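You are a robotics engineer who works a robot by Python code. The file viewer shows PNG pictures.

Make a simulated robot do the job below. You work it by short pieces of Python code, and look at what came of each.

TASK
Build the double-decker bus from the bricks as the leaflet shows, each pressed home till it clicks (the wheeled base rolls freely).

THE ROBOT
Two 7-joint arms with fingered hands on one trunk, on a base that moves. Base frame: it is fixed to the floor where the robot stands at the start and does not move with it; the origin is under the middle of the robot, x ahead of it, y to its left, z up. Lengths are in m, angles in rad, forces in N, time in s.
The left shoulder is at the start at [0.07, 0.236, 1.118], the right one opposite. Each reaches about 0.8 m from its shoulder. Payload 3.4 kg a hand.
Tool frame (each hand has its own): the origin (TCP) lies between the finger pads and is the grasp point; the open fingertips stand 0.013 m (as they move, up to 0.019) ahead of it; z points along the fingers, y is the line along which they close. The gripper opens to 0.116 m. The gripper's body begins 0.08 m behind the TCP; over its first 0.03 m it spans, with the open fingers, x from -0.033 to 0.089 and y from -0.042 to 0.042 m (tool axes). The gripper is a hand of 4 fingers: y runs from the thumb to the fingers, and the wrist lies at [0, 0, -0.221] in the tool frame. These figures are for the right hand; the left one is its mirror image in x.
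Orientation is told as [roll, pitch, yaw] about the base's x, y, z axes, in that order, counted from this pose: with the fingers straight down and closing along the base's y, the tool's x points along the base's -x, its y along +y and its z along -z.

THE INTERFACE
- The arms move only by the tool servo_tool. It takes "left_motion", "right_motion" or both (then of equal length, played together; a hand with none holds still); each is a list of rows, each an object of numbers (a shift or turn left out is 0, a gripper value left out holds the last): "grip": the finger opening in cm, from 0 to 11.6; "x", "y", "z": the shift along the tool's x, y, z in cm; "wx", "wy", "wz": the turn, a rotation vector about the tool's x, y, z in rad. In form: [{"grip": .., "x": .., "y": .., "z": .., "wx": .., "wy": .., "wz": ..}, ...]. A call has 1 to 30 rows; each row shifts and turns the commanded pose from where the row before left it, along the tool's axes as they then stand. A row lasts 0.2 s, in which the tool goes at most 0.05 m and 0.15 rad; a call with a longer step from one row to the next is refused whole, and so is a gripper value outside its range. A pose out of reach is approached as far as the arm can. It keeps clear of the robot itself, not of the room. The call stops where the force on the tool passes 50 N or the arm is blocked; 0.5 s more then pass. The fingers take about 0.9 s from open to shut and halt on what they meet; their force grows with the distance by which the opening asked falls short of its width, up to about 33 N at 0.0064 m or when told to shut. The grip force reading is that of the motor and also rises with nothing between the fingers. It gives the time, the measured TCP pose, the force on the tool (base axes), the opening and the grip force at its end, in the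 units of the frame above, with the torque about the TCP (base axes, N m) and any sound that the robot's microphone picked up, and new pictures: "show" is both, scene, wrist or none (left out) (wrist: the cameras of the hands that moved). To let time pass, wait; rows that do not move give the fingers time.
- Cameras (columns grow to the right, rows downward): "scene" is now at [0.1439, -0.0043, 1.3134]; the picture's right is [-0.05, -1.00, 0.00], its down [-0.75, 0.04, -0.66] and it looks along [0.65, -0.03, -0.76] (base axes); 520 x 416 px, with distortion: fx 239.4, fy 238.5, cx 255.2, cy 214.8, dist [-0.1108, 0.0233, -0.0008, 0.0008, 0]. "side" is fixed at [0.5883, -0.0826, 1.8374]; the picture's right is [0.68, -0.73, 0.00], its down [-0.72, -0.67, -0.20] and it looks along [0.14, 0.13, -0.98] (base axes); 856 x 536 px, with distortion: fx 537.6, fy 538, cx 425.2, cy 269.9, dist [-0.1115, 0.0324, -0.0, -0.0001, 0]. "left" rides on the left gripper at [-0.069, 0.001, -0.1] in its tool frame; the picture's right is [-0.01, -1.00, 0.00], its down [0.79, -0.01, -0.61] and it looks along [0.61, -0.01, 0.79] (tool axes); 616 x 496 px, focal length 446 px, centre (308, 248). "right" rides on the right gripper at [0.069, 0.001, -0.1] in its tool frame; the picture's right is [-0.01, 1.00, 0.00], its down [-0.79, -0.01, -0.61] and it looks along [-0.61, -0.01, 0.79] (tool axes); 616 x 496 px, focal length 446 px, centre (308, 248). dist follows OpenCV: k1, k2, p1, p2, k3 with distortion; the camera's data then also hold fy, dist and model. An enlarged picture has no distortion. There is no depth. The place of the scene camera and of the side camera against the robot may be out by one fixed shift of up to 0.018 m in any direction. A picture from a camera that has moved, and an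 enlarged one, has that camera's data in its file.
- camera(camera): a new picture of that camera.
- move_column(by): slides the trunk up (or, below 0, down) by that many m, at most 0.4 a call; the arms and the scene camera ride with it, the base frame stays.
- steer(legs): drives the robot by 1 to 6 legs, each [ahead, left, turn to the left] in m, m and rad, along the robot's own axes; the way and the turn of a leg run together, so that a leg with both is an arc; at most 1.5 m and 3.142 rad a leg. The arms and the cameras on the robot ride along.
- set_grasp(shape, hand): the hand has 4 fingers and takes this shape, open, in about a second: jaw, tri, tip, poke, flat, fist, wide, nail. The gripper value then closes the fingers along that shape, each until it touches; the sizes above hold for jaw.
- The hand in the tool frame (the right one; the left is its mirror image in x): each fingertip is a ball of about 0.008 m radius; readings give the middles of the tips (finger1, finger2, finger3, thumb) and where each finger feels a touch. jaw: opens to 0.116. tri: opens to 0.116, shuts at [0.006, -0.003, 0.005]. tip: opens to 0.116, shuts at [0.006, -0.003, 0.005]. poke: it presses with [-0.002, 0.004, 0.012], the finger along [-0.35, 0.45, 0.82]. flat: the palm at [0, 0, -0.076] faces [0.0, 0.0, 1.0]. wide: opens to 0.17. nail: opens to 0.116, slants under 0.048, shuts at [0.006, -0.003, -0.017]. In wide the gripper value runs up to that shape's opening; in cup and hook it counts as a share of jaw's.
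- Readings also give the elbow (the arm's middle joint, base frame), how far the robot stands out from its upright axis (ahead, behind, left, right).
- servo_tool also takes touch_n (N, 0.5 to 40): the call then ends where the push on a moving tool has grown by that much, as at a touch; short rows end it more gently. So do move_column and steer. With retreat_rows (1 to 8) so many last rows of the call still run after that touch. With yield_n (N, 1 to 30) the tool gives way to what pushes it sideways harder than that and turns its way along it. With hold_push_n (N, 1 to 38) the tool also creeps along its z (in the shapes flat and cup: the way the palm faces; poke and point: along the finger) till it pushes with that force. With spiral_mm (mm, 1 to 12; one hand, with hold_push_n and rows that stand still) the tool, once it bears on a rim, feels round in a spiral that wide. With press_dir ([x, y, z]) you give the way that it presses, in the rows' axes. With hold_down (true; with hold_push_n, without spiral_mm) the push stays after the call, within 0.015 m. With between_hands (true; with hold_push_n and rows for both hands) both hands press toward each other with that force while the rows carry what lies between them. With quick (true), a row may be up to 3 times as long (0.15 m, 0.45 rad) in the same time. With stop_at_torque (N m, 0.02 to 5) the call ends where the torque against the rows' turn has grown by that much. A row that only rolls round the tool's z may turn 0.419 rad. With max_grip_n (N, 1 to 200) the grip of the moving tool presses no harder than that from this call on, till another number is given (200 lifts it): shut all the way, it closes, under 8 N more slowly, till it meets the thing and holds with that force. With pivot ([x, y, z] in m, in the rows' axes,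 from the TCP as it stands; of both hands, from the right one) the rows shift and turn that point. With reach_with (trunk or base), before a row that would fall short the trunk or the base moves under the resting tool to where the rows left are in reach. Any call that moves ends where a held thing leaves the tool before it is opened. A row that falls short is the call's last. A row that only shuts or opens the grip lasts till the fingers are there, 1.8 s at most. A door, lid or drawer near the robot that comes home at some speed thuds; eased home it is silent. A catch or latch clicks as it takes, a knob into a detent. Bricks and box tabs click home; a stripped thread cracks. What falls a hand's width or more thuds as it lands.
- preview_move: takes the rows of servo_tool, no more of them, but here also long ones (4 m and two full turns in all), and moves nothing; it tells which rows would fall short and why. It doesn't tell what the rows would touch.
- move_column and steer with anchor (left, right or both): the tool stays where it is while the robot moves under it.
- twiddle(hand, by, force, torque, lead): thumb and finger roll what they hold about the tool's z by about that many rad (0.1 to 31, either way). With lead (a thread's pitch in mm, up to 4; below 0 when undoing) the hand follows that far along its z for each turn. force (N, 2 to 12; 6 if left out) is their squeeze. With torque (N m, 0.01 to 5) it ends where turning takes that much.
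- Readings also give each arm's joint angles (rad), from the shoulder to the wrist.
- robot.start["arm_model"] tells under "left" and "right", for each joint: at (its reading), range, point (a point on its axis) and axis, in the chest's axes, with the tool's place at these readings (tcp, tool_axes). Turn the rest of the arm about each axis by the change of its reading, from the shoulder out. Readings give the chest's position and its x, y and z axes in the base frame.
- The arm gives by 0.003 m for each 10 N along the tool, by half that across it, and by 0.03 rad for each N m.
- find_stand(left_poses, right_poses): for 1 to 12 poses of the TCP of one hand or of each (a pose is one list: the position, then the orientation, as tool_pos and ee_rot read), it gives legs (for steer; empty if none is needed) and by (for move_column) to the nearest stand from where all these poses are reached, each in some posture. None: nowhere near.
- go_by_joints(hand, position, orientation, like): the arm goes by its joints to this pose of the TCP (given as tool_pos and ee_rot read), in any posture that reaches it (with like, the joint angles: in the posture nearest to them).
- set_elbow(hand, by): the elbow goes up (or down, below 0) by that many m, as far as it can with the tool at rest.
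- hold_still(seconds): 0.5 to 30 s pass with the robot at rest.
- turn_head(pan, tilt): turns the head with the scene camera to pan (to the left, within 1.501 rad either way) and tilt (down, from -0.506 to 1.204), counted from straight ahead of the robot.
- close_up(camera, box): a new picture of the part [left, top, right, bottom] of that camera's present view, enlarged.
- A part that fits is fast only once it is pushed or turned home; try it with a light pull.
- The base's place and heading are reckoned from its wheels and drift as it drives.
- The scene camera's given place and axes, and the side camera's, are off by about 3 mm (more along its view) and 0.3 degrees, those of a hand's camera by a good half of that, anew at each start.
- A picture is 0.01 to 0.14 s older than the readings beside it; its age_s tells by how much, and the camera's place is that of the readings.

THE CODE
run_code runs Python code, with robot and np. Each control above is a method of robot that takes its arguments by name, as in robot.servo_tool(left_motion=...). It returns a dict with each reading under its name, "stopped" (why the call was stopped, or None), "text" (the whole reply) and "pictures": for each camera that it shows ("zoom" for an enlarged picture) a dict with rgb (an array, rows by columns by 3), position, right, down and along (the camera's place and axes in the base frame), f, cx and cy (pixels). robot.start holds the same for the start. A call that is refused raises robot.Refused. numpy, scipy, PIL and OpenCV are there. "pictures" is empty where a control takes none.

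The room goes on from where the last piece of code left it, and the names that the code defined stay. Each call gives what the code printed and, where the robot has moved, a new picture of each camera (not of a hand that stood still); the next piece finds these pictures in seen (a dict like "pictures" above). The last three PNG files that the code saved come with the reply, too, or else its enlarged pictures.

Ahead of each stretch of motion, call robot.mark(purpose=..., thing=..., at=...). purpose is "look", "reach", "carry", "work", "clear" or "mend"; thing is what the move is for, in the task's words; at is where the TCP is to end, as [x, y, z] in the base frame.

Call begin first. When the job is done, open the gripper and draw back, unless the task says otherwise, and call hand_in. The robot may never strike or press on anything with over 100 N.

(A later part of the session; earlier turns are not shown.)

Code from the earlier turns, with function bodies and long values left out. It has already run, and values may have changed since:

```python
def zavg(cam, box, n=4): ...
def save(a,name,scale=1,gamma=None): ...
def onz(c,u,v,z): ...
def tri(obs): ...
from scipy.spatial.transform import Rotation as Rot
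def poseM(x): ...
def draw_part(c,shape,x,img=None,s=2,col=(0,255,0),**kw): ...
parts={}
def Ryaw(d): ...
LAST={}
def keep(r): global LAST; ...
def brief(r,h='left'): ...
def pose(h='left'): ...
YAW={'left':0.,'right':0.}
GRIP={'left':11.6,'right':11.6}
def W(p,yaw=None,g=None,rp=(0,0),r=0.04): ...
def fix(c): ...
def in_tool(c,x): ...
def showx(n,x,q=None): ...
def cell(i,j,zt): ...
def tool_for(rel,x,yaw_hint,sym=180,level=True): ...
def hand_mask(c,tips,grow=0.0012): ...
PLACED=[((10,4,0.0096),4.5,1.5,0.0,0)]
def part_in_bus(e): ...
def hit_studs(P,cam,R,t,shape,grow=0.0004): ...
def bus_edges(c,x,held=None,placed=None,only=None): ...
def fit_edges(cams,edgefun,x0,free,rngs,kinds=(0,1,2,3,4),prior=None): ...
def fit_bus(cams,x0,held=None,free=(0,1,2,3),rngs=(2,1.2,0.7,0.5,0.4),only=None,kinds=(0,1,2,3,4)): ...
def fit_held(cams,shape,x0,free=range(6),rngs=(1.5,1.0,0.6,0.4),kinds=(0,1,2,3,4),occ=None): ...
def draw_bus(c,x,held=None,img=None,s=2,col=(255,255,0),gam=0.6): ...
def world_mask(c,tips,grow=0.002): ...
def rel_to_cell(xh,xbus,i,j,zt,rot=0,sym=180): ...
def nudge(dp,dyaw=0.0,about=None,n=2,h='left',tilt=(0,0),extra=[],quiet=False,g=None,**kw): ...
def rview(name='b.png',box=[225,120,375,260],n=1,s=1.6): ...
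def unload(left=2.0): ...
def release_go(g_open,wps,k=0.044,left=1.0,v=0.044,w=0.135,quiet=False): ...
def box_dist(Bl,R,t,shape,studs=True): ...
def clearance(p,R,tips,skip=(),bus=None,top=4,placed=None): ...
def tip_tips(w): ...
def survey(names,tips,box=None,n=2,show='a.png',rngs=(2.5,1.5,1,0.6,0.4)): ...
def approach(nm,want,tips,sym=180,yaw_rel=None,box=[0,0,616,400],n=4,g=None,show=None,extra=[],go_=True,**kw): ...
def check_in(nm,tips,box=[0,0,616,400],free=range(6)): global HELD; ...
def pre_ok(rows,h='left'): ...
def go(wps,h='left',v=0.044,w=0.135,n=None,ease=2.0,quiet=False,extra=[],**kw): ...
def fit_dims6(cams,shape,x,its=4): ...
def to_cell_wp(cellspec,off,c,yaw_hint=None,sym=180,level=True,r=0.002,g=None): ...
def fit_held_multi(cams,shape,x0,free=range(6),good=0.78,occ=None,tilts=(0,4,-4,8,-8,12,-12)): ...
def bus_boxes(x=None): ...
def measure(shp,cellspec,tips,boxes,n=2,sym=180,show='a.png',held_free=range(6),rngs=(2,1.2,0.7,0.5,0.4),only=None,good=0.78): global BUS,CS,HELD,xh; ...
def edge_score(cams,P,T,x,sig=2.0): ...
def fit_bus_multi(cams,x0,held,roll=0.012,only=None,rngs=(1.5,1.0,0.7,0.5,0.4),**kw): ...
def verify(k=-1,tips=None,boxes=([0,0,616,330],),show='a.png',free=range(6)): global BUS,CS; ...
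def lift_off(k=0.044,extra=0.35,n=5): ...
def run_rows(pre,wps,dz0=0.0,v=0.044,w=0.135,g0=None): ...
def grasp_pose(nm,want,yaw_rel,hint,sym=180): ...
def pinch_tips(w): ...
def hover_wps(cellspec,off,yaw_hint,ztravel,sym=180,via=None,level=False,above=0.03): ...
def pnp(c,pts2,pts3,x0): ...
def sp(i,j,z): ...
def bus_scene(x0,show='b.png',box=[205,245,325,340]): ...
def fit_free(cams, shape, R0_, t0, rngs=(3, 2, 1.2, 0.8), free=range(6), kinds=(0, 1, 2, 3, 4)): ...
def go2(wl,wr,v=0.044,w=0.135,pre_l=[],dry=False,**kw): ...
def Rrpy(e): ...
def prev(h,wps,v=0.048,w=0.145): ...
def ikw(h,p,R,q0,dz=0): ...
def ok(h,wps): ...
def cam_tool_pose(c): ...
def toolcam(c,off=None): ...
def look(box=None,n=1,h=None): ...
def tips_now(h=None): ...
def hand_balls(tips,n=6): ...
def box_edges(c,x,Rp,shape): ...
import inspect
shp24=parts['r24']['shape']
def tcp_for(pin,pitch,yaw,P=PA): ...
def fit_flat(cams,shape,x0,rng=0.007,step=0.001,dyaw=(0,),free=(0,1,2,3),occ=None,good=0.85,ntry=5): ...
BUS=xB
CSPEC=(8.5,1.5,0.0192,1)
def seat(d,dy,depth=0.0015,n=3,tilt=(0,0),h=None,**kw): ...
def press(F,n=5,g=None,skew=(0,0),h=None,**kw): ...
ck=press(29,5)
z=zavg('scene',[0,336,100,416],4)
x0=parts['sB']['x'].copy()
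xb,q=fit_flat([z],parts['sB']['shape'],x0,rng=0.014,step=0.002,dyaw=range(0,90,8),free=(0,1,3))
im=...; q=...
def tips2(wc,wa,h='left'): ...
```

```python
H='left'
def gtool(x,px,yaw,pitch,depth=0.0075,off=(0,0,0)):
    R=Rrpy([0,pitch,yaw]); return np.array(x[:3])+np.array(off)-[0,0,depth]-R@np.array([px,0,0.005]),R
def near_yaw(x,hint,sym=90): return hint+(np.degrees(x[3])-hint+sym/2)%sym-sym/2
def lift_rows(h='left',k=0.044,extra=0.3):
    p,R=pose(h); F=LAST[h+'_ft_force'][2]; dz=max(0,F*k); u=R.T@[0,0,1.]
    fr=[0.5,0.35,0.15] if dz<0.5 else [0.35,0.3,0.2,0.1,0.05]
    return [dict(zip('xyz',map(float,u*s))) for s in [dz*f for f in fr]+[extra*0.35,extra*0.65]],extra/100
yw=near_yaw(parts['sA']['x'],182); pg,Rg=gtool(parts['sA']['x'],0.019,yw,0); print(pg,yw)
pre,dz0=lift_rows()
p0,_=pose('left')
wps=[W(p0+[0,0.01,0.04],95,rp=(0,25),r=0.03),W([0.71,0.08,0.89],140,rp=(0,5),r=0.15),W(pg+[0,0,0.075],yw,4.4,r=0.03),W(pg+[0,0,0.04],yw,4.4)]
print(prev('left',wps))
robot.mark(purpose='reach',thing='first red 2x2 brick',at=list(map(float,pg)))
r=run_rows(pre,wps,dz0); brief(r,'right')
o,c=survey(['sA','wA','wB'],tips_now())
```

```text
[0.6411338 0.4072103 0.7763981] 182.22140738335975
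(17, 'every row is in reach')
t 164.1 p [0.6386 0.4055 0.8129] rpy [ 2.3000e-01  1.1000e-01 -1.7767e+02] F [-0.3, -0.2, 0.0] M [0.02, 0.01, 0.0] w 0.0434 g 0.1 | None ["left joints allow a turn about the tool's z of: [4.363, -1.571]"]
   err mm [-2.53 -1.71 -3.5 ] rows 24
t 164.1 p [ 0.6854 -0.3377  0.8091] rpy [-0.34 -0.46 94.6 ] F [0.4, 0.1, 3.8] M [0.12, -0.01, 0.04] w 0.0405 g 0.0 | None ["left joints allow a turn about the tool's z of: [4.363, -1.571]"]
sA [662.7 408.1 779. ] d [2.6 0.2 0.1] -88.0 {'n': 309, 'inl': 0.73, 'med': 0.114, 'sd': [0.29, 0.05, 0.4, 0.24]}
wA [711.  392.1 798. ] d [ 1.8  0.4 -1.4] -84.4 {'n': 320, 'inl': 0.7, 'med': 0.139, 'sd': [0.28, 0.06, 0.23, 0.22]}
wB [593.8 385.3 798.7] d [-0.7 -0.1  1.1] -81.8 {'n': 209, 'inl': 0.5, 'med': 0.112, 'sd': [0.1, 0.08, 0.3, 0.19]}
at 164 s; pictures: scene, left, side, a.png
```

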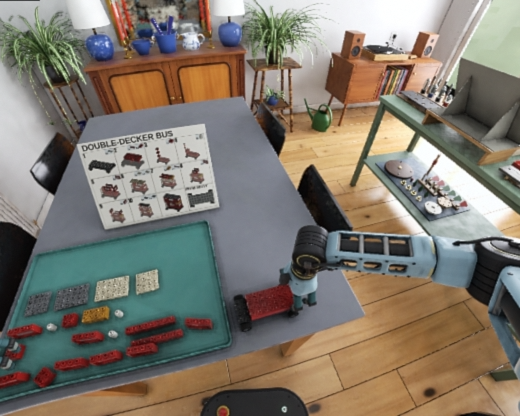

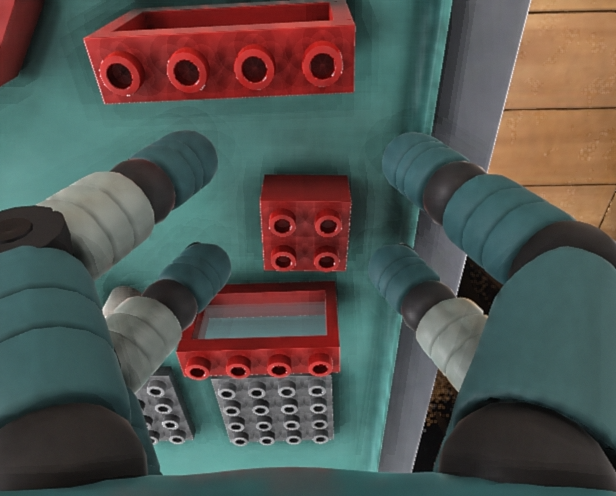

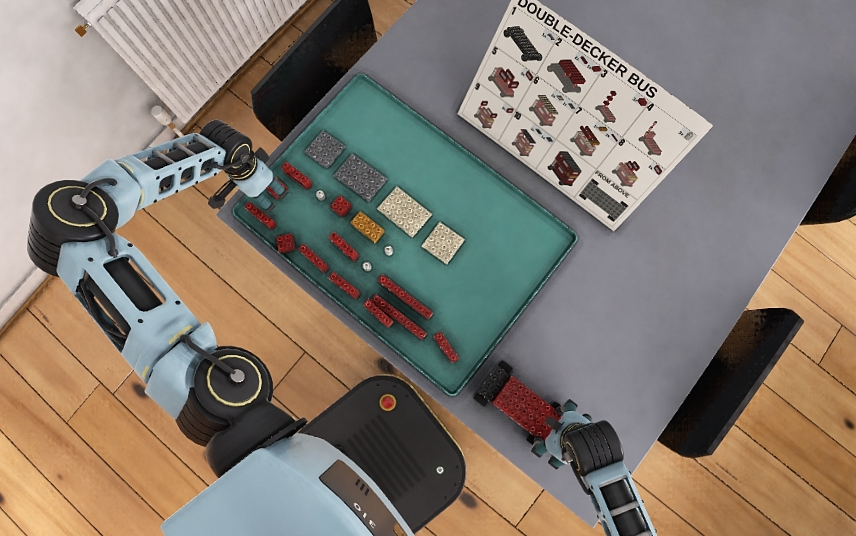

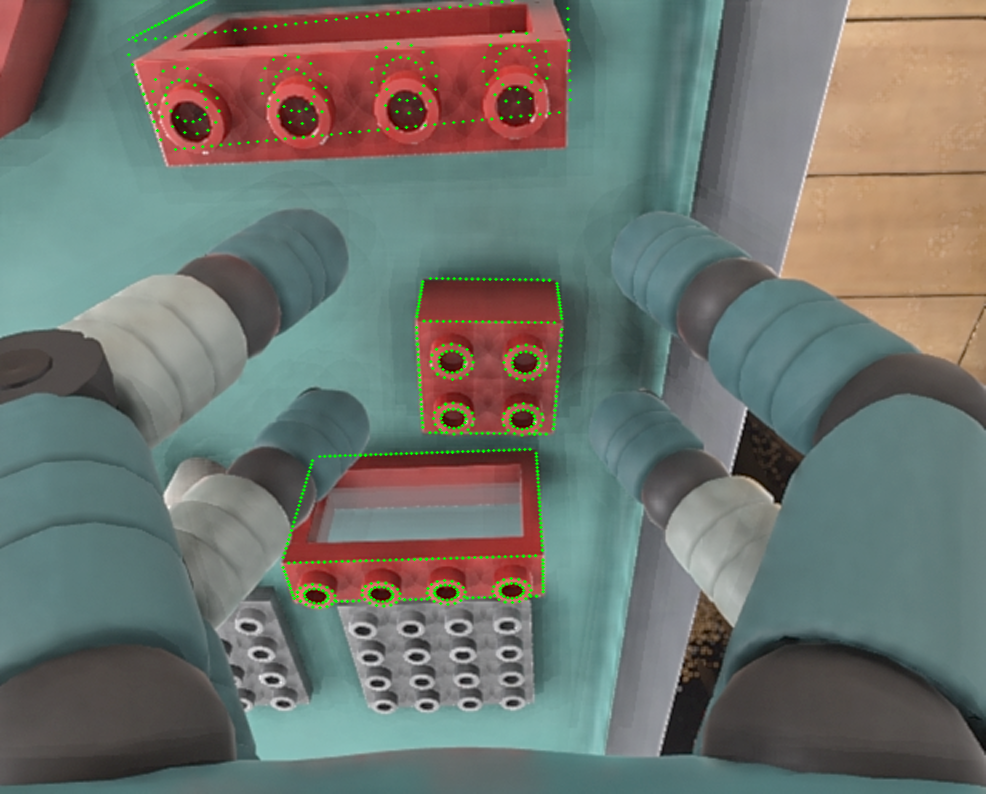

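```python
for k in ('sA','wA'): parts[k]['x']=o[k]
cz=look([340,0,520,145],3); save(cz['rgb'],'a.png',1.2,0.7) if False else save(cz['rgb'],'a.png',1.2)
z1=zavg('side',[400,320,520,410],3); save(z1['rgb'],'b.png',1.0)
z2=zavg('scene',[170,290,260,362],3); save(z2['rgb'],'c.png',1.2)
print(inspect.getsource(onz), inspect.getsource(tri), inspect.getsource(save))
```

```text
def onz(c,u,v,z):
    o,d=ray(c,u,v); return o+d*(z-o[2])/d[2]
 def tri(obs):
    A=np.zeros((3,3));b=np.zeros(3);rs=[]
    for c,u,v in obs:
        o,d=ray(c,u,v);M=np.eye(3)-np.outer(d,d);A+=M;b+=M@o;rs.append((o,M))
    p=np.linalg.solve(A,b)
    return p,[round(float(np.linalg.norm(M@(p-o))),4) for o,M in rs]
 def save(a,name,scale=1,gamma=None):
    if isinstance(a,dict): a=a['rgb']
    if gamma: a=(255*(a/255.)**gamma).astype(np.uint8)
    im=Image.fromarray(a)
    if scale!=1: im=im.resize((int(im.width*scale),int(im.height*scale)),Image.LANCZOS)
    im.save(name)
at 164 s; pictures: a.png, b.png, c.png
```

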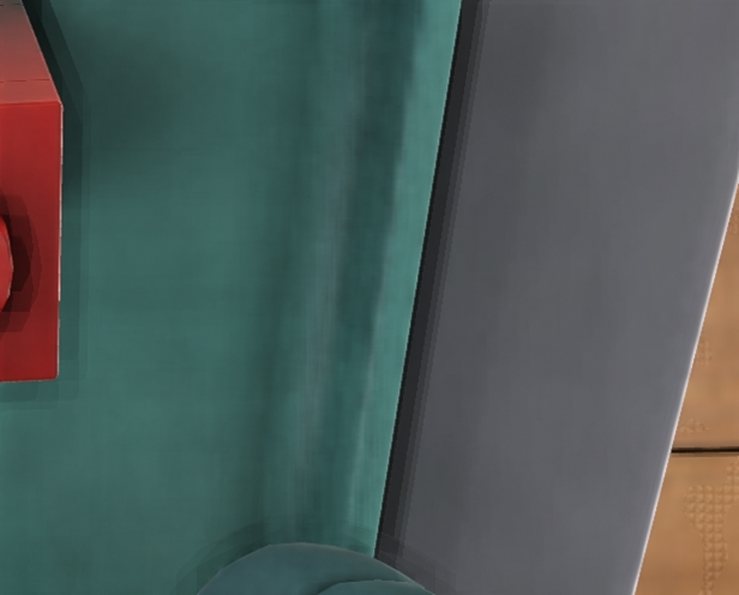

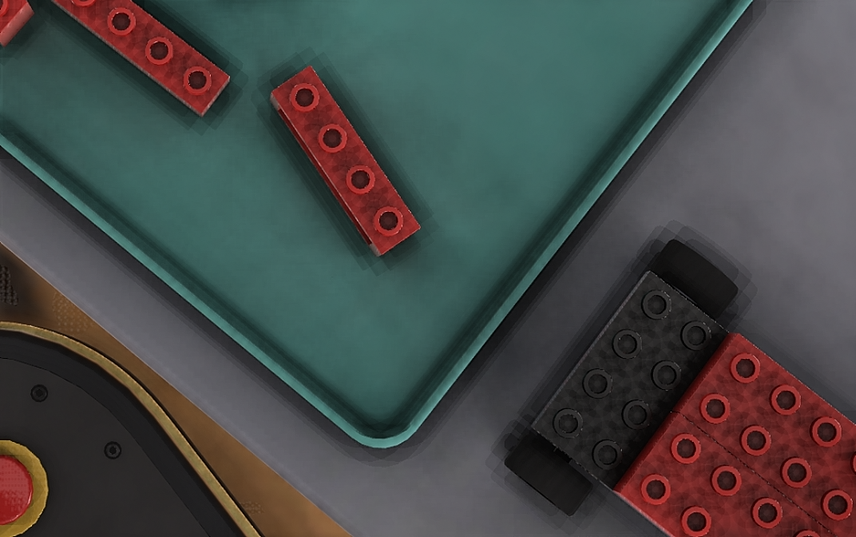

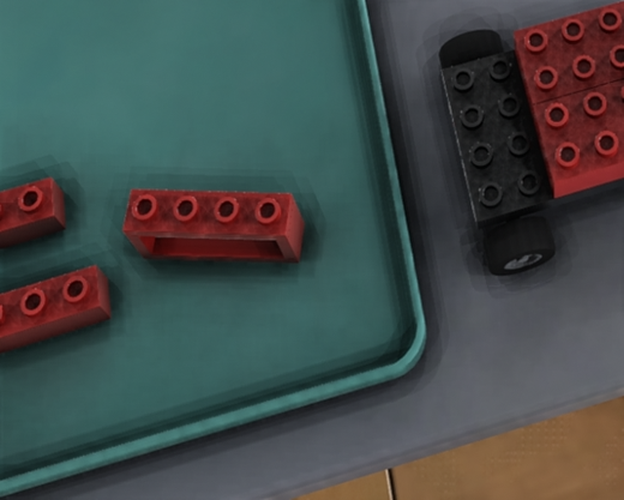

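```python
z2['position']=np.array(z2['position'])+[0.0074,-0.0056,-0.0005]
pa=onz(z1,389,221,0.8035); pb=onz(z2,268/1.2,210/1.2,0.8035); print(pa,pb); sh=pb-pa
for z in (0.765,0.77,0.775,0.78):
    a=[onz(z1,u,v,z)+sh for u,v in ((10,148),(340,421))]; b=[onz(z2,u/1.2,v/1.2,z) for u,v in ((20,479),(380,373))]
    xa=np.interp(-0.08,[a[1][1],a[0][1]],[a[1][0],a[0][0]]); xb_=np.interp(-0.08,[b[1][1],b[0][1]],[b[1][0],b[0][0]]); print(z,round(xa,4),round(xb_,4),np.round(b,4).tolist())
for u,v,z in ((461,2,0.772),(376,555,0.772),(422,2,0.772),(345,540,0.772),(315,2,0.761),(270,500,0.761)): print(onz(cz,u/1.2,v/1.2,z).round(4))
z3=zavg('scene',[0,336,100,416],3); z3['position']=np.array(z3['position'])+[0.0074,-0.0056,-0.0005]; save(z3,'c.png',1.5)
```

```text
[ 0.65147189 -0.09795316  0.8035    ] [ 0.65496274 -0.10381292  0.8035    ]
0.765 0.5941 0.5953 [[0.5905, -0.0024, 0.765], [0.5989, -0.1373, 0.765]]
0.77 0.594 0.5942 [[0.5894, -0.0038, 0.77], [0.5978, -0.1377, 0.77]]
0.775 0.594 0.593 [[0.5884, -0.0052, 0.775], [0.5967, -0.138, 0.775]]
0.78 0.594 0.5919 [[0.5874, -0.0066, 0.78], [0.5956, -0.1384, 0.78]]
[0.585  0.4452 0.772 ]
[0.624 0.448 0.772]
[0.5851 0.4426 0.772 ]
[0.6229 0.4453 0.772 ]
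[0.587  0.4379 0.761 ]
[0.6242 0.4414 0.761 ]
at 164 s; pictures: c.png
```

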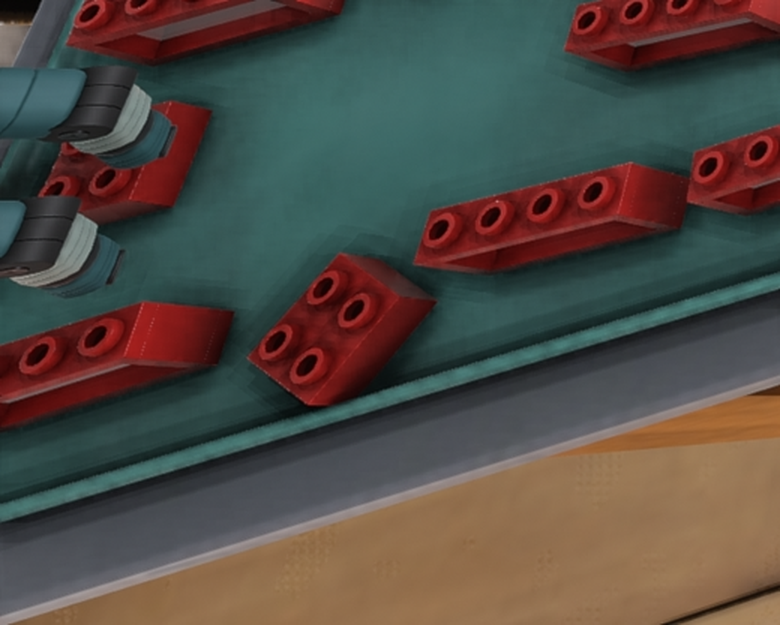

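```python
print([onz(z3,u/1.5,v/1.5,0.7705).round(4) for u,v in ((10,497),(320,407),(760,280))])
def descend(pt,R,c,g=None,n=4,h='left',**kw):
    """to the camera-consistent tool pose (pt,R): sideways early, then straight down"""
    pc,Rc=cam_tool_pose(c); dp=pt-pc; tl=Rot.from_matrix(R@Rc.T).as_rotvec()
    fr=np.diff(np.sin(np.linspace(-np.pi/2,np.pi/2,n+1)))/2; fs=np.zeros(n); m=max(1,n//2); fs[:m]=1/m; rows=[]; Rk=Rc
    for a,b in zip(fr,fs):
        v=Rk.T@np.array([dp[0]*b,dp[1]*b,dp[2]*a])*100; w=Rk.T@tl*b; Rk=Rot.from_rotvec(tl*b).as_matrix()@Rk
        rows.append(dict(x=float(v[0]),y=float(v[1]),z=float(v[2]),wx=float(w[0]),wy=float(w[1]),wz=float(w[2])))
    if g is not None: rows[0]['grip']=g; GRIP[h]=g
    print('move',(dp*1000).round(1),np.degrees(tl).round(2))
    r=keep(robot.servo_tool(**{h+'_motion':rows},**kw)); YAW[h]+=np.degrees(tl[2]); brief(r,h); return r
x=parts['sA']['x'].copy(); x[2]=0.780; x[0]-=0.0005; pg,Rg=gtool(x,0.019,near_yaw(x,182),0,0.007)
print(clearance(pg,Rg,tips2(0.028,0.028),skip=('sA',)))
r=descend(pg,Rg,c,g=4.0,n=5)
c=look([200,150,420,330],2); c['mask']=hand_mask(c,tips_now()); xb,q=fit_flat([c],parts['sA']['shape'],x,rng=0.003); showx('sA',xb,q); print(in_tool(c,xb)[0]*1000); parts['sA']['x']=xb
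```

```text
[array([0.5655, 0.3932, 0.7705]), array([0.5707, 0.3039, 0.7705]), array([0.5784, 0.1671, 0.7705])]
[(11.5, 'wB', 0), (31.8, 'wA', 1), (45.4, 'sB', 0), (49.3, 'cA', 1)]
move [  5.6   1.5 -33.1] [ 0.26  0.2  -0.16]
t 165.4 p [0.6449 0.4065 0.7805] rpy [ 3.4000e-01  6.0000e-02 -1.7767e+02] F [-0.1, -0.2, 1.2] M [0.01, -0.03, 0.03] w 0.0406 g 0.0 | None ["left joints allow a turn about the tool's z of: [4.363, -1.571]"]
sA [662.67 408.61 781.  ] yaw -87.94 tilt 0.00 0.00 {'n': 311, 'inl': 0.98, 'med': 0.038, 'sd': [0.18, 0.03, 0.19, 0.16]}
[19.05003822 -0.20783038 -0.69168112]
at 165 s; pictures: scene, left, side, 511_zoom.png, 512_zoom.png
```

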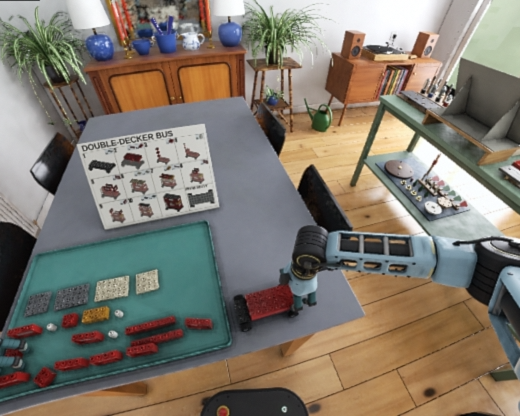

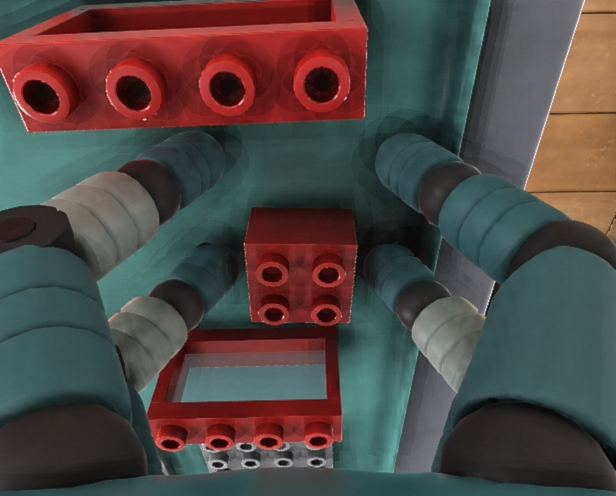

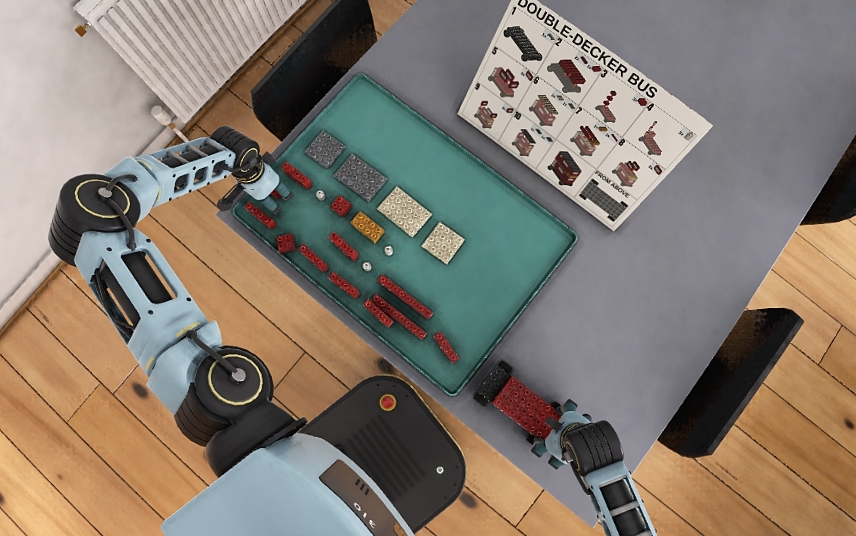

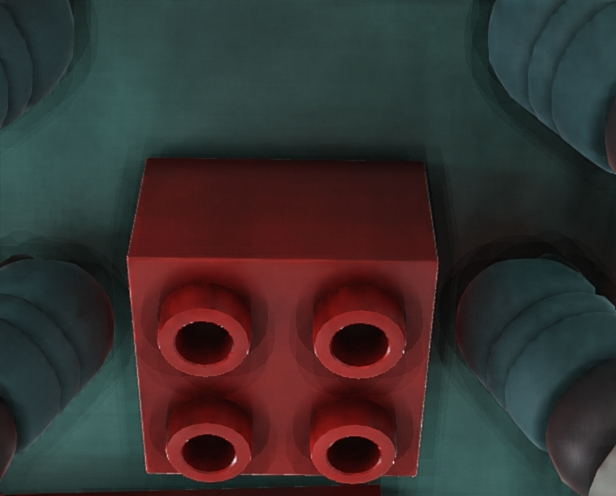

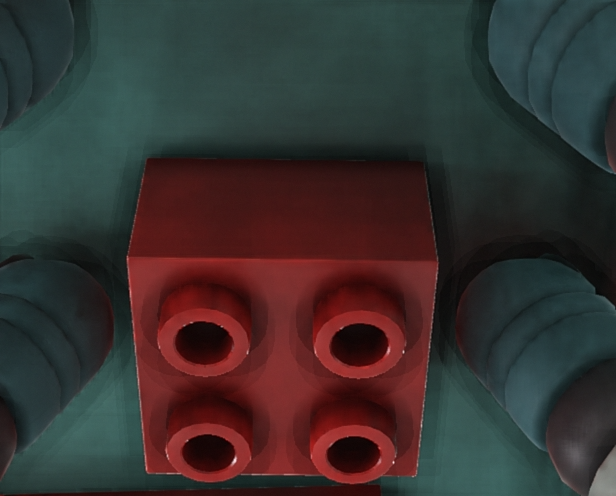

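```python
r=keep(robot.servo_tool(left_motion=[dict(z=0.15),dict(grip=1.0)],max_grip_n=10)); GRIP['left']=1.0; brief(r); print(tips_now())
BOXA=[200,170,420,347]
c=look(BOXA,2); c['mask']=hand_mask(c,tips_now()); shp22=parts['sA']['shape']
xh,q=fit_held_multi([c],shp22,xb); showx('held',xh,q); HELD=in_tool(c,xh); print(HELD[0]*1000)
save(draw_part(c,shp22,xh,s=1.0),'a.png')
```

```text
t 167.4 p [0.644  0.408  0.7811] rpy [ 1.1000e-01  2.9000e-01 -1.7762e+02] F [-1.1, -0.1, 11.6] M [0.0, -0.22, -0.05] w 0.0126 g 0.0 | None ["left joints allow a turn about the tool's z of: [4.363, -1.571]"]
[[-0.0186, 0.0109, 0.0036], [0.0197, 0.0186, 0.0057], [0.0192, -0.0186, 0.0057], [-0.0181, -0.0129, 0.0034]]
held [663.19 406.95 780.32] yaw -87.66 tilt -0.11 -0.44 {'n': 232, 'inl': 1.0, 'med': 0.039, 'sd': [0.22, 0.05, 0.24, 0.31, 0.42, 0.24]}
[19.02068174 -0.13304452  0.970228  ]
at 168 s; pictures: scene, left, side, a.png
```

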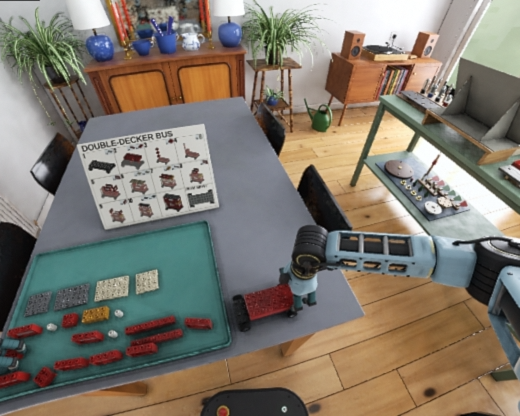

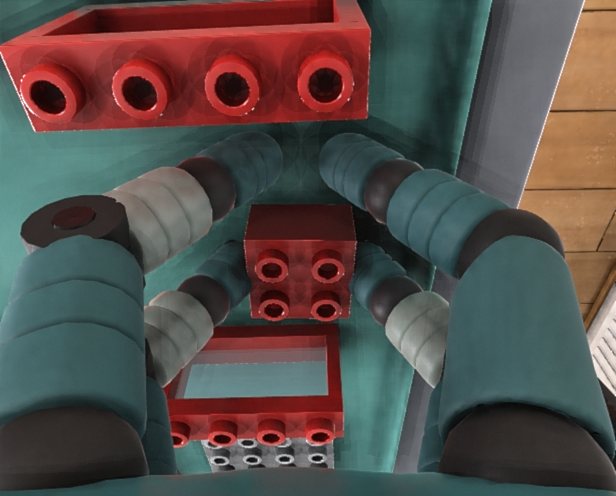

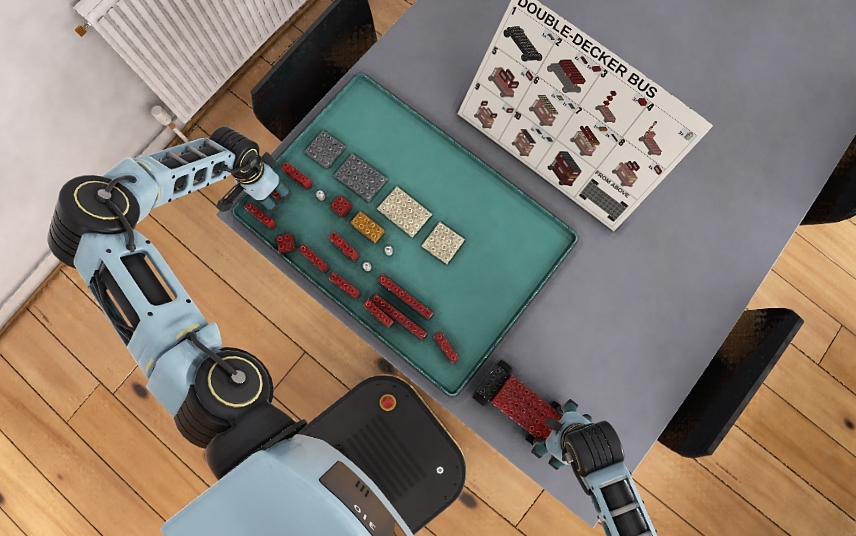

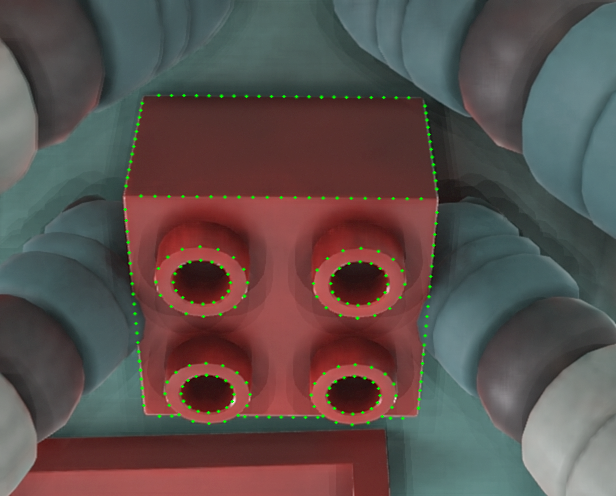

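```python
BUS[:3]=[0.678,-0.256,0.7885]
def hover_pose(cs,off,hint,sym=180,level=True):
    x=cell(*cs[:3]); x[3]+=np.pi/2*cs[3]; x[:3]+=poseM(BUS)[0]@np.array(off)
    pt,e,_=tool_for(HELD,x,hint,sym,level); return pt,e
CSPEC=(0.5,2.5,0.0192,0); parts.pop('sA')
pt,e=hover_pose(CSPEC,(-0.006,0,0.011),95,90); print(pt,e)
p0,_=pose('left')
wps=[W(p0+[0,0,0.075],r=0.03),W([0.71,0.10,0.875],135,r=0.15),W(pt+[0,0.012,0.035],e[2],rp=e[:2],r=0.025),W(pt,e[2],rp=e[:2])]
robot.mark(purpose='carry',thing='first red 2x2 brick to the rear of the bus',at=list(map(float,pt)))
r=go(wps); brief(r,'right')
d,dy=measure(shp22,CSPEC,tips_now(),[[150,170,470,428]],sym=90)
```

```text
[ 0.68656559 -0.16598674  0.81968821] [ 1.44583710e-01 -5.31569335e-02  9.47155328e+01]
t 172.9 p [ 0.6844 -0.1666  0.8161] rpy [ 0.46 -0.11 94.48] F [-0.6, -0.2, -0.7] M [0.02, 0.04, -0.01] w 0.0111 g 0.0 | None ['left_touch: [-, [0.0189, 0.0161, 0.0068], [0.0194, -0.0164, 0.0063], -]', "left joints allow a turn about the tool's z of: [4.712, -1.92]"]
   err mm [-2.17 -0.61 -3.59] rows 18
t 172.9 p [ 0.6845 -0.339   0.8075] rpy [-0.23 -0.57 94.6 ] F [1.1, 0.6, 6.4] M [0.16, 0.0, 0.0] w 0.0406 g 0.0 | None ['left_touch: [-, [0.0189, 0.0161, 0.0068], [0.0194, -0.0164, 0.0063], -]', "left joints allow a turn about the tool's z of: [4.712, -1.92]"]
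held [ 685.92 -185.16  814.55] yaw -175.65 tilt 0.17 0.44 {'n': 216, 'inl': 0.98, 'med': 0.038, 'sd': [0.04, 0.2, 0.23, 0.28, 0.25, 0.4]}
bus  [ 677.5  -255.02  788.38] yaw -85.36 tilt 0.00 0.00 {'n': 582, 'inl': 0.89, 'med': 0.072, 'sd': [0.04, 0.14, 0.1, 0.07]}
off along/across/up [-4.96 -1.95  6.97] yaw -0.29 in hand [18.68 -0.11  1.01]
at 173 s; pictures: scene, left, side, a.png
```

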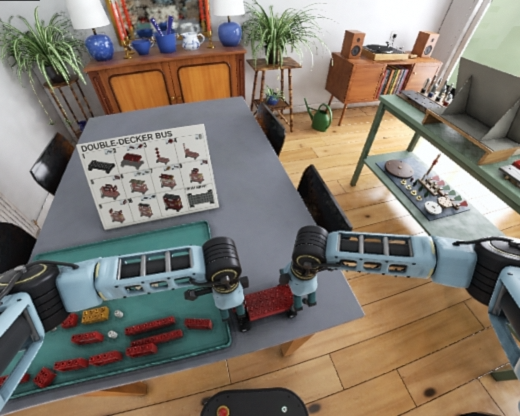

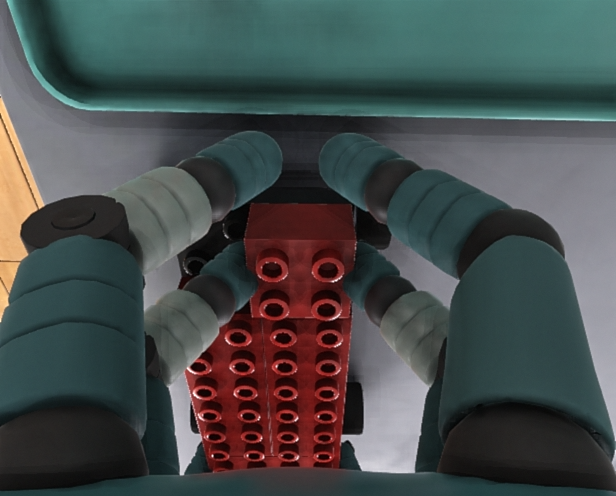

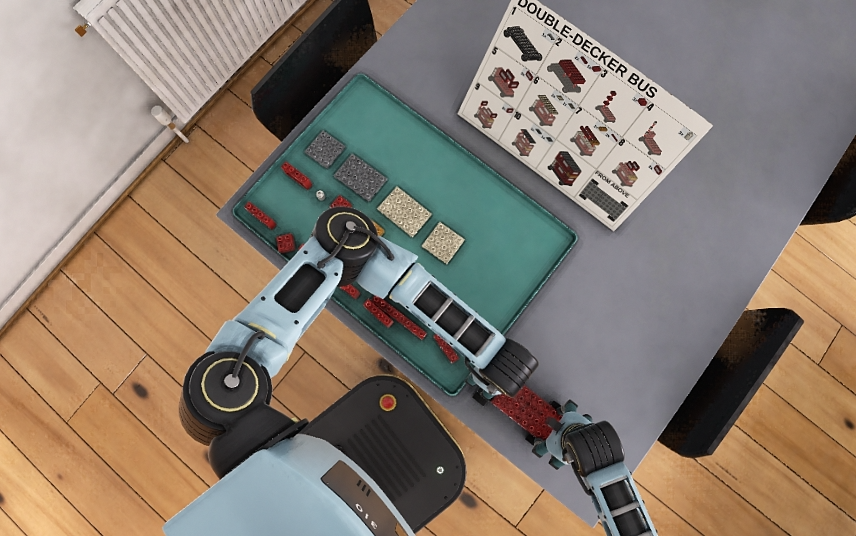

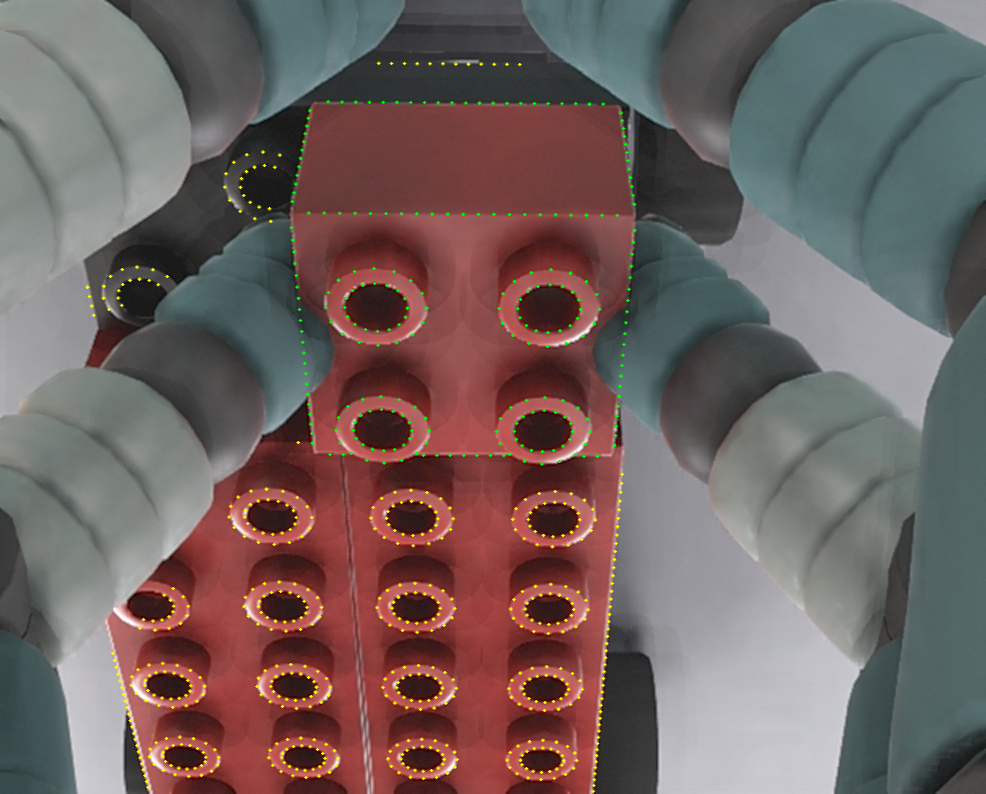

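```python
print(tips_now())
def over(d,dy,off=(0,0,0.0053),n=2,h=None,tilt=(0,0)):
    Rb,_=poseM(BUS); return nudge(-Rb@(d-np.array(off)),-dy,about=xh[:3],n=n,h=h or H,tilt=tilt)
BXA=[[150,170,470,428]]
over(d,dy,(-0.0005,0,0.0055))
d,dy=measure(shp22,CSPEC,tips_now(),BXA,sym=90)
if np.abs(d[:2]).max()<0.0013 and abs(dy)<1:
    robot.mark(purpose='work',thing='press the first red 2x2 brick home',at=list(map(float,pose('left')[0]-[0,0,d[2]])))
    seat(d+np.array([0.0001,0,0]),dy,depth=0.0015)
    d,dy=measure(shp22,CSPEC,tips_now(),BXA,sym=90); print(tips_now())
```

```text
[[-0.0191, 0.0129, 0.0055], [0.0189, 0.017, 0.0054], [0.018, -0.0169, 0.0057], [-0.0176, -0.0132, 0.0031]]
t 173.7 p [ 0.6858 -0.1713  0.8147] rpy [ 0.46 -0.17 94.88] F [0.2, -0.8, -0.8] M [0.0, 0.0, 0.02] w 0.0111 g 0.0 | None ['left_touch: [-, [0.0196, 0.0167, 0.006], [0.0192, -0.0162, 0.0065], -]', "left joints allow a turn about the tool's z of: [4.712, -1.92]"]
held [ 689.22 -189.83  813.35] yaw -175.23 tilt 0.22 0.58 {'n': 216, 'inl': 0.98, 'med': 0.036, 'sd': [0.04, 0.19, 0.22, 0.28, 0.25, 0.4]}
bus  [ 678.16 -255.78  788.29] yaw -85.32 tilt 0.00 0.00 {'n': 569, 'inl': 0.92, 'med': 0.073, 'sd': [0.03, 0.13, 0.1, 0.06]}
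off along/across/up [-0.83  0.4   5.86] yaw 0.1 in hand [18.7  -0.12  1.03]
t 174.9 p [ 0.6856 -0.171   0.8121] rpy [ 3.400e-01 -6.000e-02  9.488e+01] F [1.0, -0.1, 3.7] M [-0.07, -0.02, -0.01] w 0.0112 g 0.1 | None ['left_touch: [-, [0.0191, 0.0158, 0.0063], [0.0196, -0.0162, 0.0064], -]', "left joints allow a turn about the tool's z of: [4.712, -1.92]"]
held [ 687.99 -191.43  810.37] yaw -175.42 tilt 0.18 0.54 {'n': 216, 'inl': 0.98, 'med': 0.037, 'sd': [0.04, 0.2, 0.23, 0.28, 0.25, 0.39]}
bus  [ 677.02 -256.33  788.09] yaw -85.36 tilt 0.00 0.00 {'n': 564, 'inl': 0.92, 'med': 0.067, 'sd': [0.04, 0.11, 0.09, 0.06]}
off along/across/up [0.19 0.18 3.09] yaw -0.06 in hand [18.73 -0.19  0.75]
[[-0.0191, 0.0129, 0.0055], [0.0189, 0.017, 0.0054], [0.018, -0.0169, 0.0057], [-0.0176, -0.0132, 0.0031]]
at 175 s; pictures: scene, left, side, a.png
```

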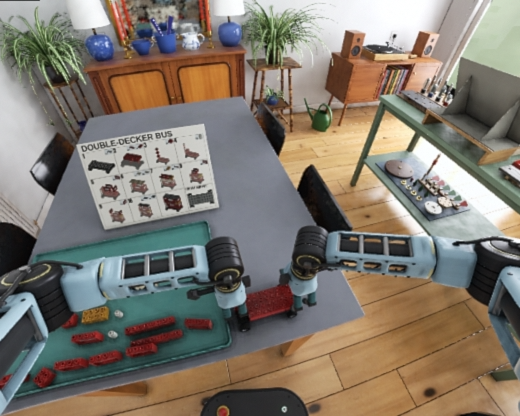

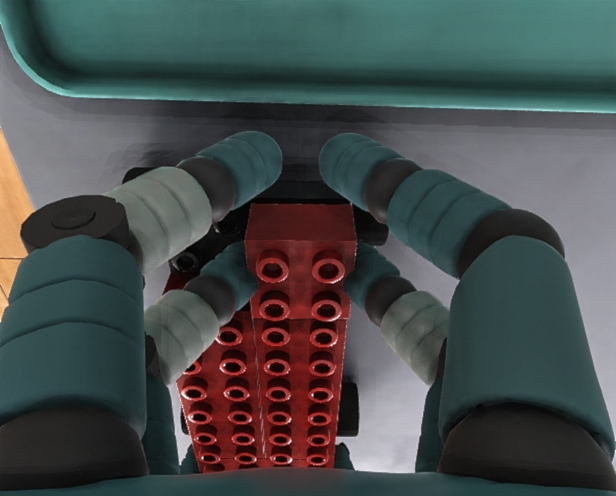

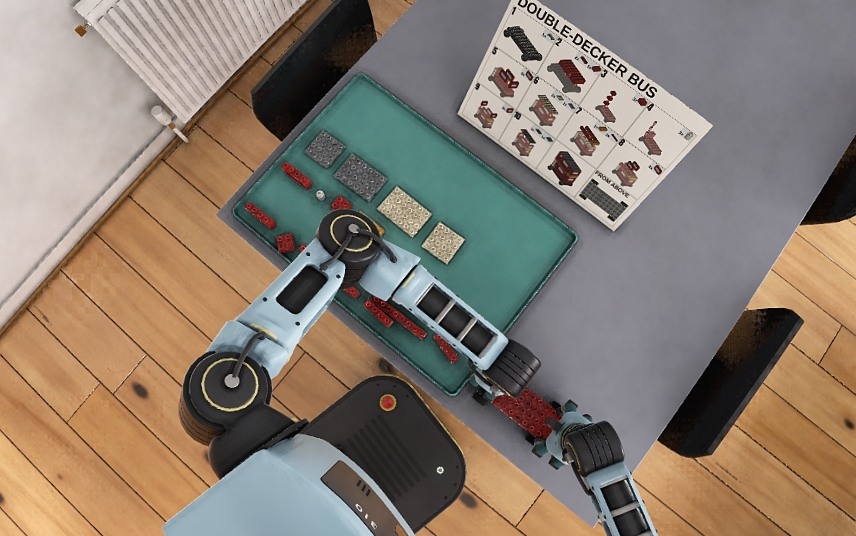

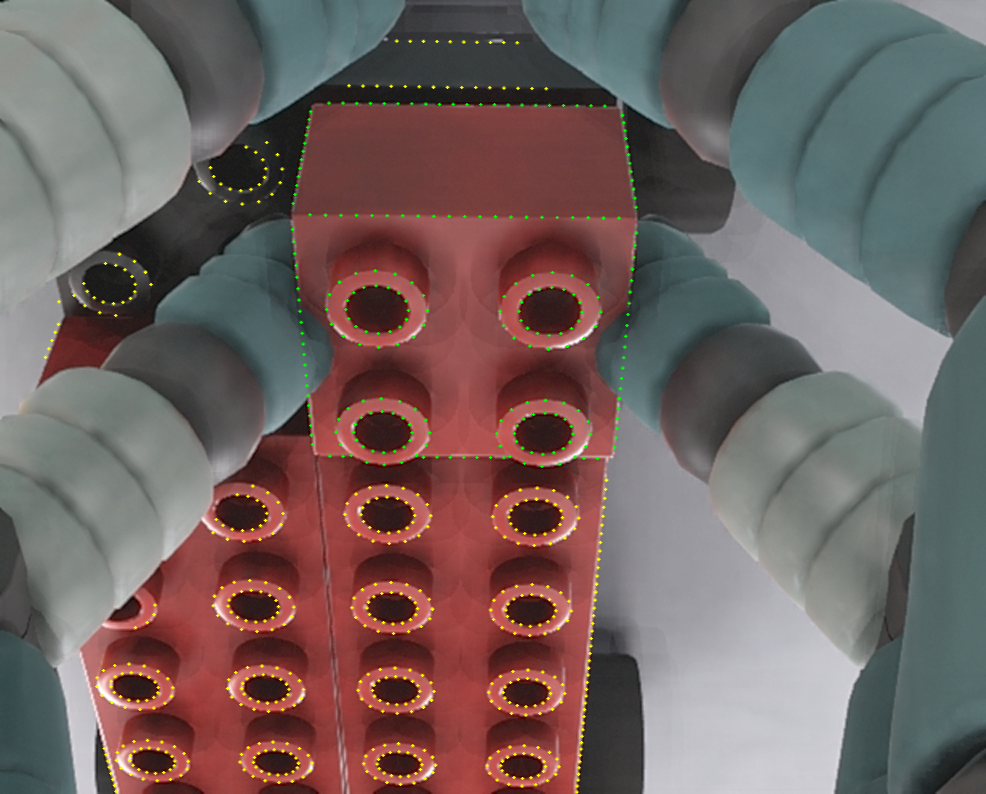

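```python
ck=press(12,7)
d,dy=measure(shp22,CSPEC,tips_now(),BXA,sym=90)
if not ck:
    ck=press(18,5)
    d,dy=measure(shp22,CSPEC,tips_now(),BXA,sym=90)
print(ck); brief(LAST,'right')
```

```text
t 176.8 p [ 0.6864 -0.1723  0.809 ] rpy [ 0.4   0.29 94.77] F [-0.3, 0.3, 9.1] M [-0.2, 0.03, -0.06] w 0.0114 g 0.0 | None ['left_mean force: [0.13, 0.64, 9.1]', 'left_touch: [-, [0.0186, 0.0161, 0.006], [0.0192, -0.0158, 0.0064], -]', "left joints allow a turn about the tool's z of: [4.712, -1.92]"]
held [ 687.79 -191.59  808.31] yaw -175.45 tilt 1.23 0.72 {'n': 216, 'inl': 0.99, 'med': 0.039, 'sd': [0.04, 0.21, 0.23, 0.28, 0.26, 0.39]}
bus  [ 676.72 -256.25  787.94] yaw -85.41 tilt 0.00 0.00 {'n': 523, 'inl': 0.9, 'med': 0.068, 'sd': [0.04, 0.15, 0.11, 0.07]}
off along/across/up [0.43 0.21 1.17] yaw -0.04 in hand [18.93 -0.14  0.33]
t 178.2 p [ 0.6856 -0.172   0.8075] rpy [ 0.52  0.74 94.77] F [-0.5, 1.7, 17.2] M [-0.33, 0.1, -0.02] w 0.0115 g 0.0 | None ['left_mean force: [-0.5, 1.12, 14.5]', 'left_touch: [-, [0.0187, 0.0162, 0.0065], [0.019, -0.017, 0.0057], -]', "left joints allow a turn about the tool's z of: [4.712, -1.92]"]
held [ 689.41 -192.8   807.96] yaw -175.46 tilt 0.10 1.59 {'n': 212, 'inl': 0.97, 'med': 0.038, 'sd': [0.04, 0.21, 0.23, 0.28, 0.27, 0.4]}
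bus  [ 678.13 -257.71  788.59] yaw -85.38 tilt 0.00 0.00 {'n': 511, 'inl': 0.91, 'med': 0.079, 'sd': [0.05, 0.16, 0.12, 0.08]}
off along/across/up [0.2  0.46 0.17] yaw -0.08 in hand [18.84 -0.6   0.03]
False
t 178.2 p [ 0.6833 -0.3391  0.8079] rpy [-0.34 -0.46 94.6 ] F [0.8, -1.8, 3.7] M [0.1, 0.01, -0.05] w 0.0406 g 0.0 | None ['left_mean force: [-0.5, 1.12, 14.5]', 'left_touch: [-, [0.0187, 0.0162, 0.0065], [0.019, -0.017, 0.0057], -]', "left joints allow a turn about the tool's z of: [4.712, -1.92]"]
at 178 s; pictures: scene, left, side, a.png
```

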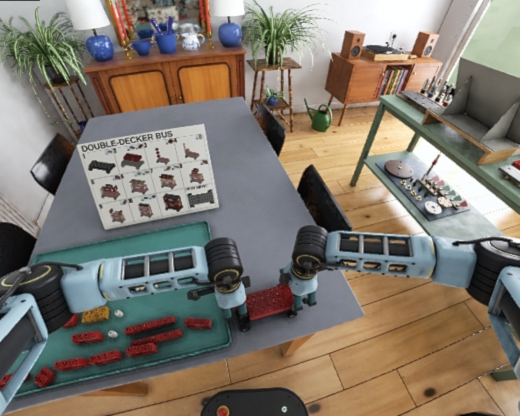

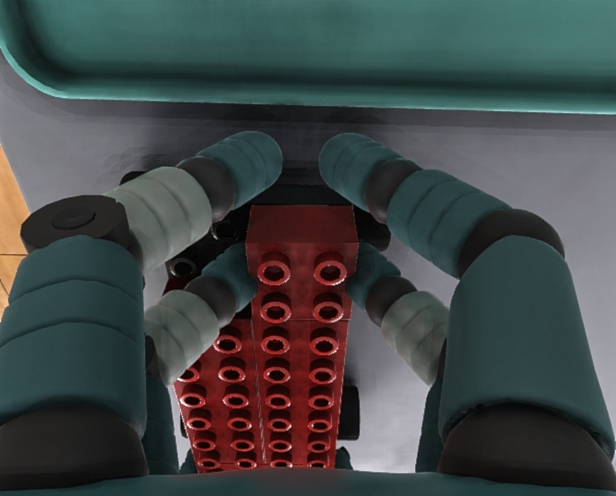

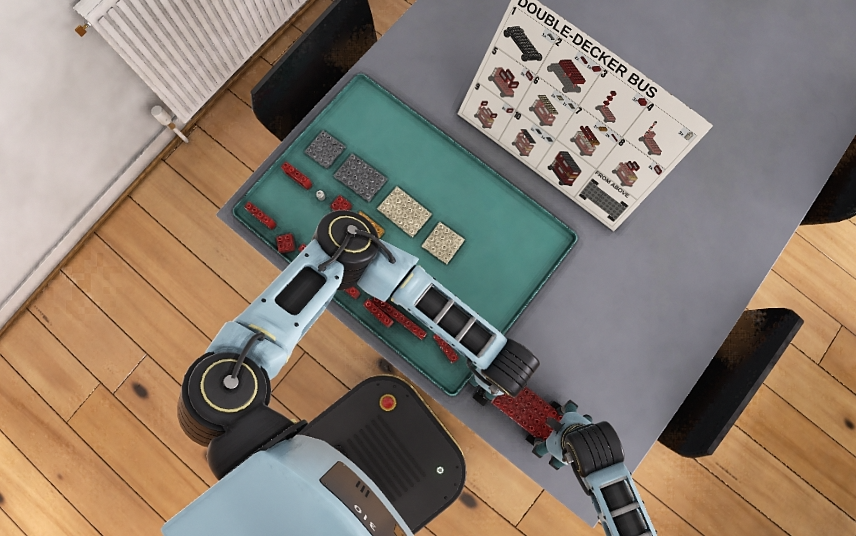

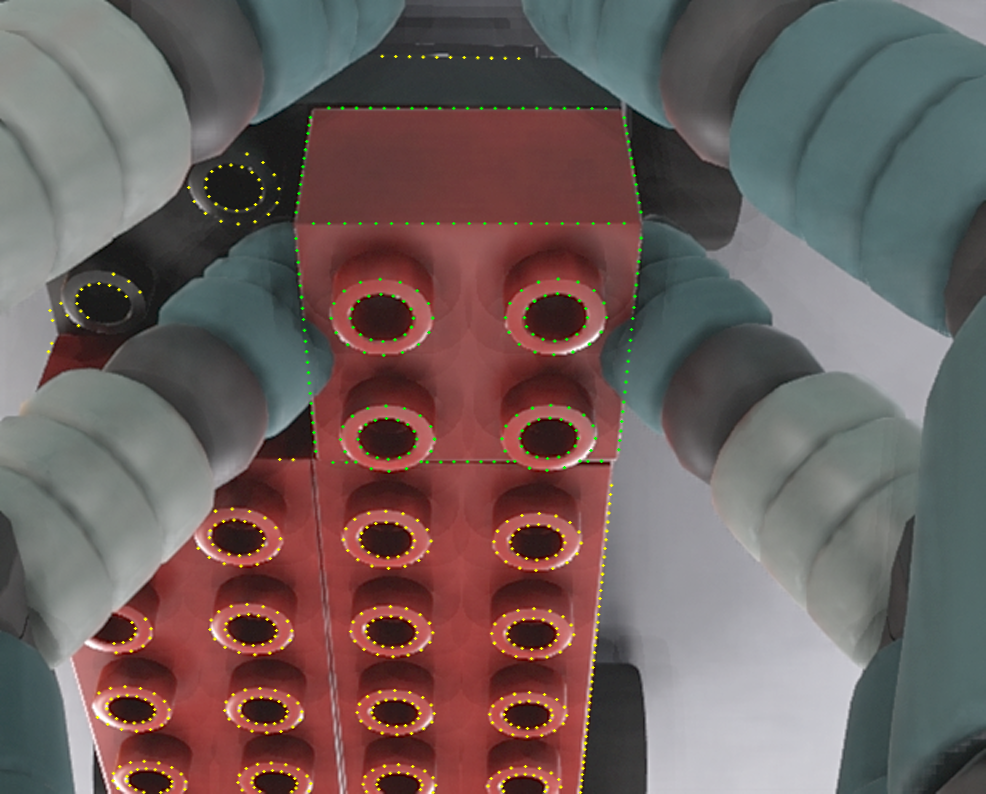

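```python
print(LAST['text'].split('right_tool')[0])
z=zavg('scene',[215,285,275,333],4); save(z,'b.png',1.4,0.6)
zr=look([200,380,420,496],3,h='right'); save(zr,'c.png',1.3,0.6)
x6,q=fit_bus(CS,BUS,(shp22,xh),free=range(6),rngs=(0.8,0.5,0.4)); showx('bus6',x6,q)
```

```text
time: 178.2
left_tool_pos: [0.6856, -0.172, 0.8075]
left_ee_rot: [0.009, 0.013, 1.654]
left_ft_force: [-0.5, 1.7, 17.2]
left_mean force: [-0.5, 1.12, 14.5]
left_moment: [-0.33, 0.1, -0.02]
left_gripper_width: 0.0115
left_grasp_force: 0.0
left_shape: tip
left_fingertips: [[-0.0191, 0.0129, 0.0055], [0.0184, 0.0172, 0.0053], [0.018, -0.0169, 0.0057], [-0.0176, -0.0132, 0.0031]]
left_touch: [-, [0.0187, 0.0162, 0.0065], [0.019, -0.017, 0.0057], -]
left_joint angles: [0.981, 0.457, -1.534, 1.778, -2.128, 1.45, 1.576]
left_elbow: [0.6373, 0.1298, 1.078]

bus6 [ 678.26 -258.21  788.44] yaw -85.26 tilt -0.31 -0.26 {'n': 508, 'inl': 0.92, 'med': 0.069, 'sd': [0.07, 0.26, 0.14, 0.1, 0.13, 0.13]}
at 178 s; pictures: b.png, c.png
```

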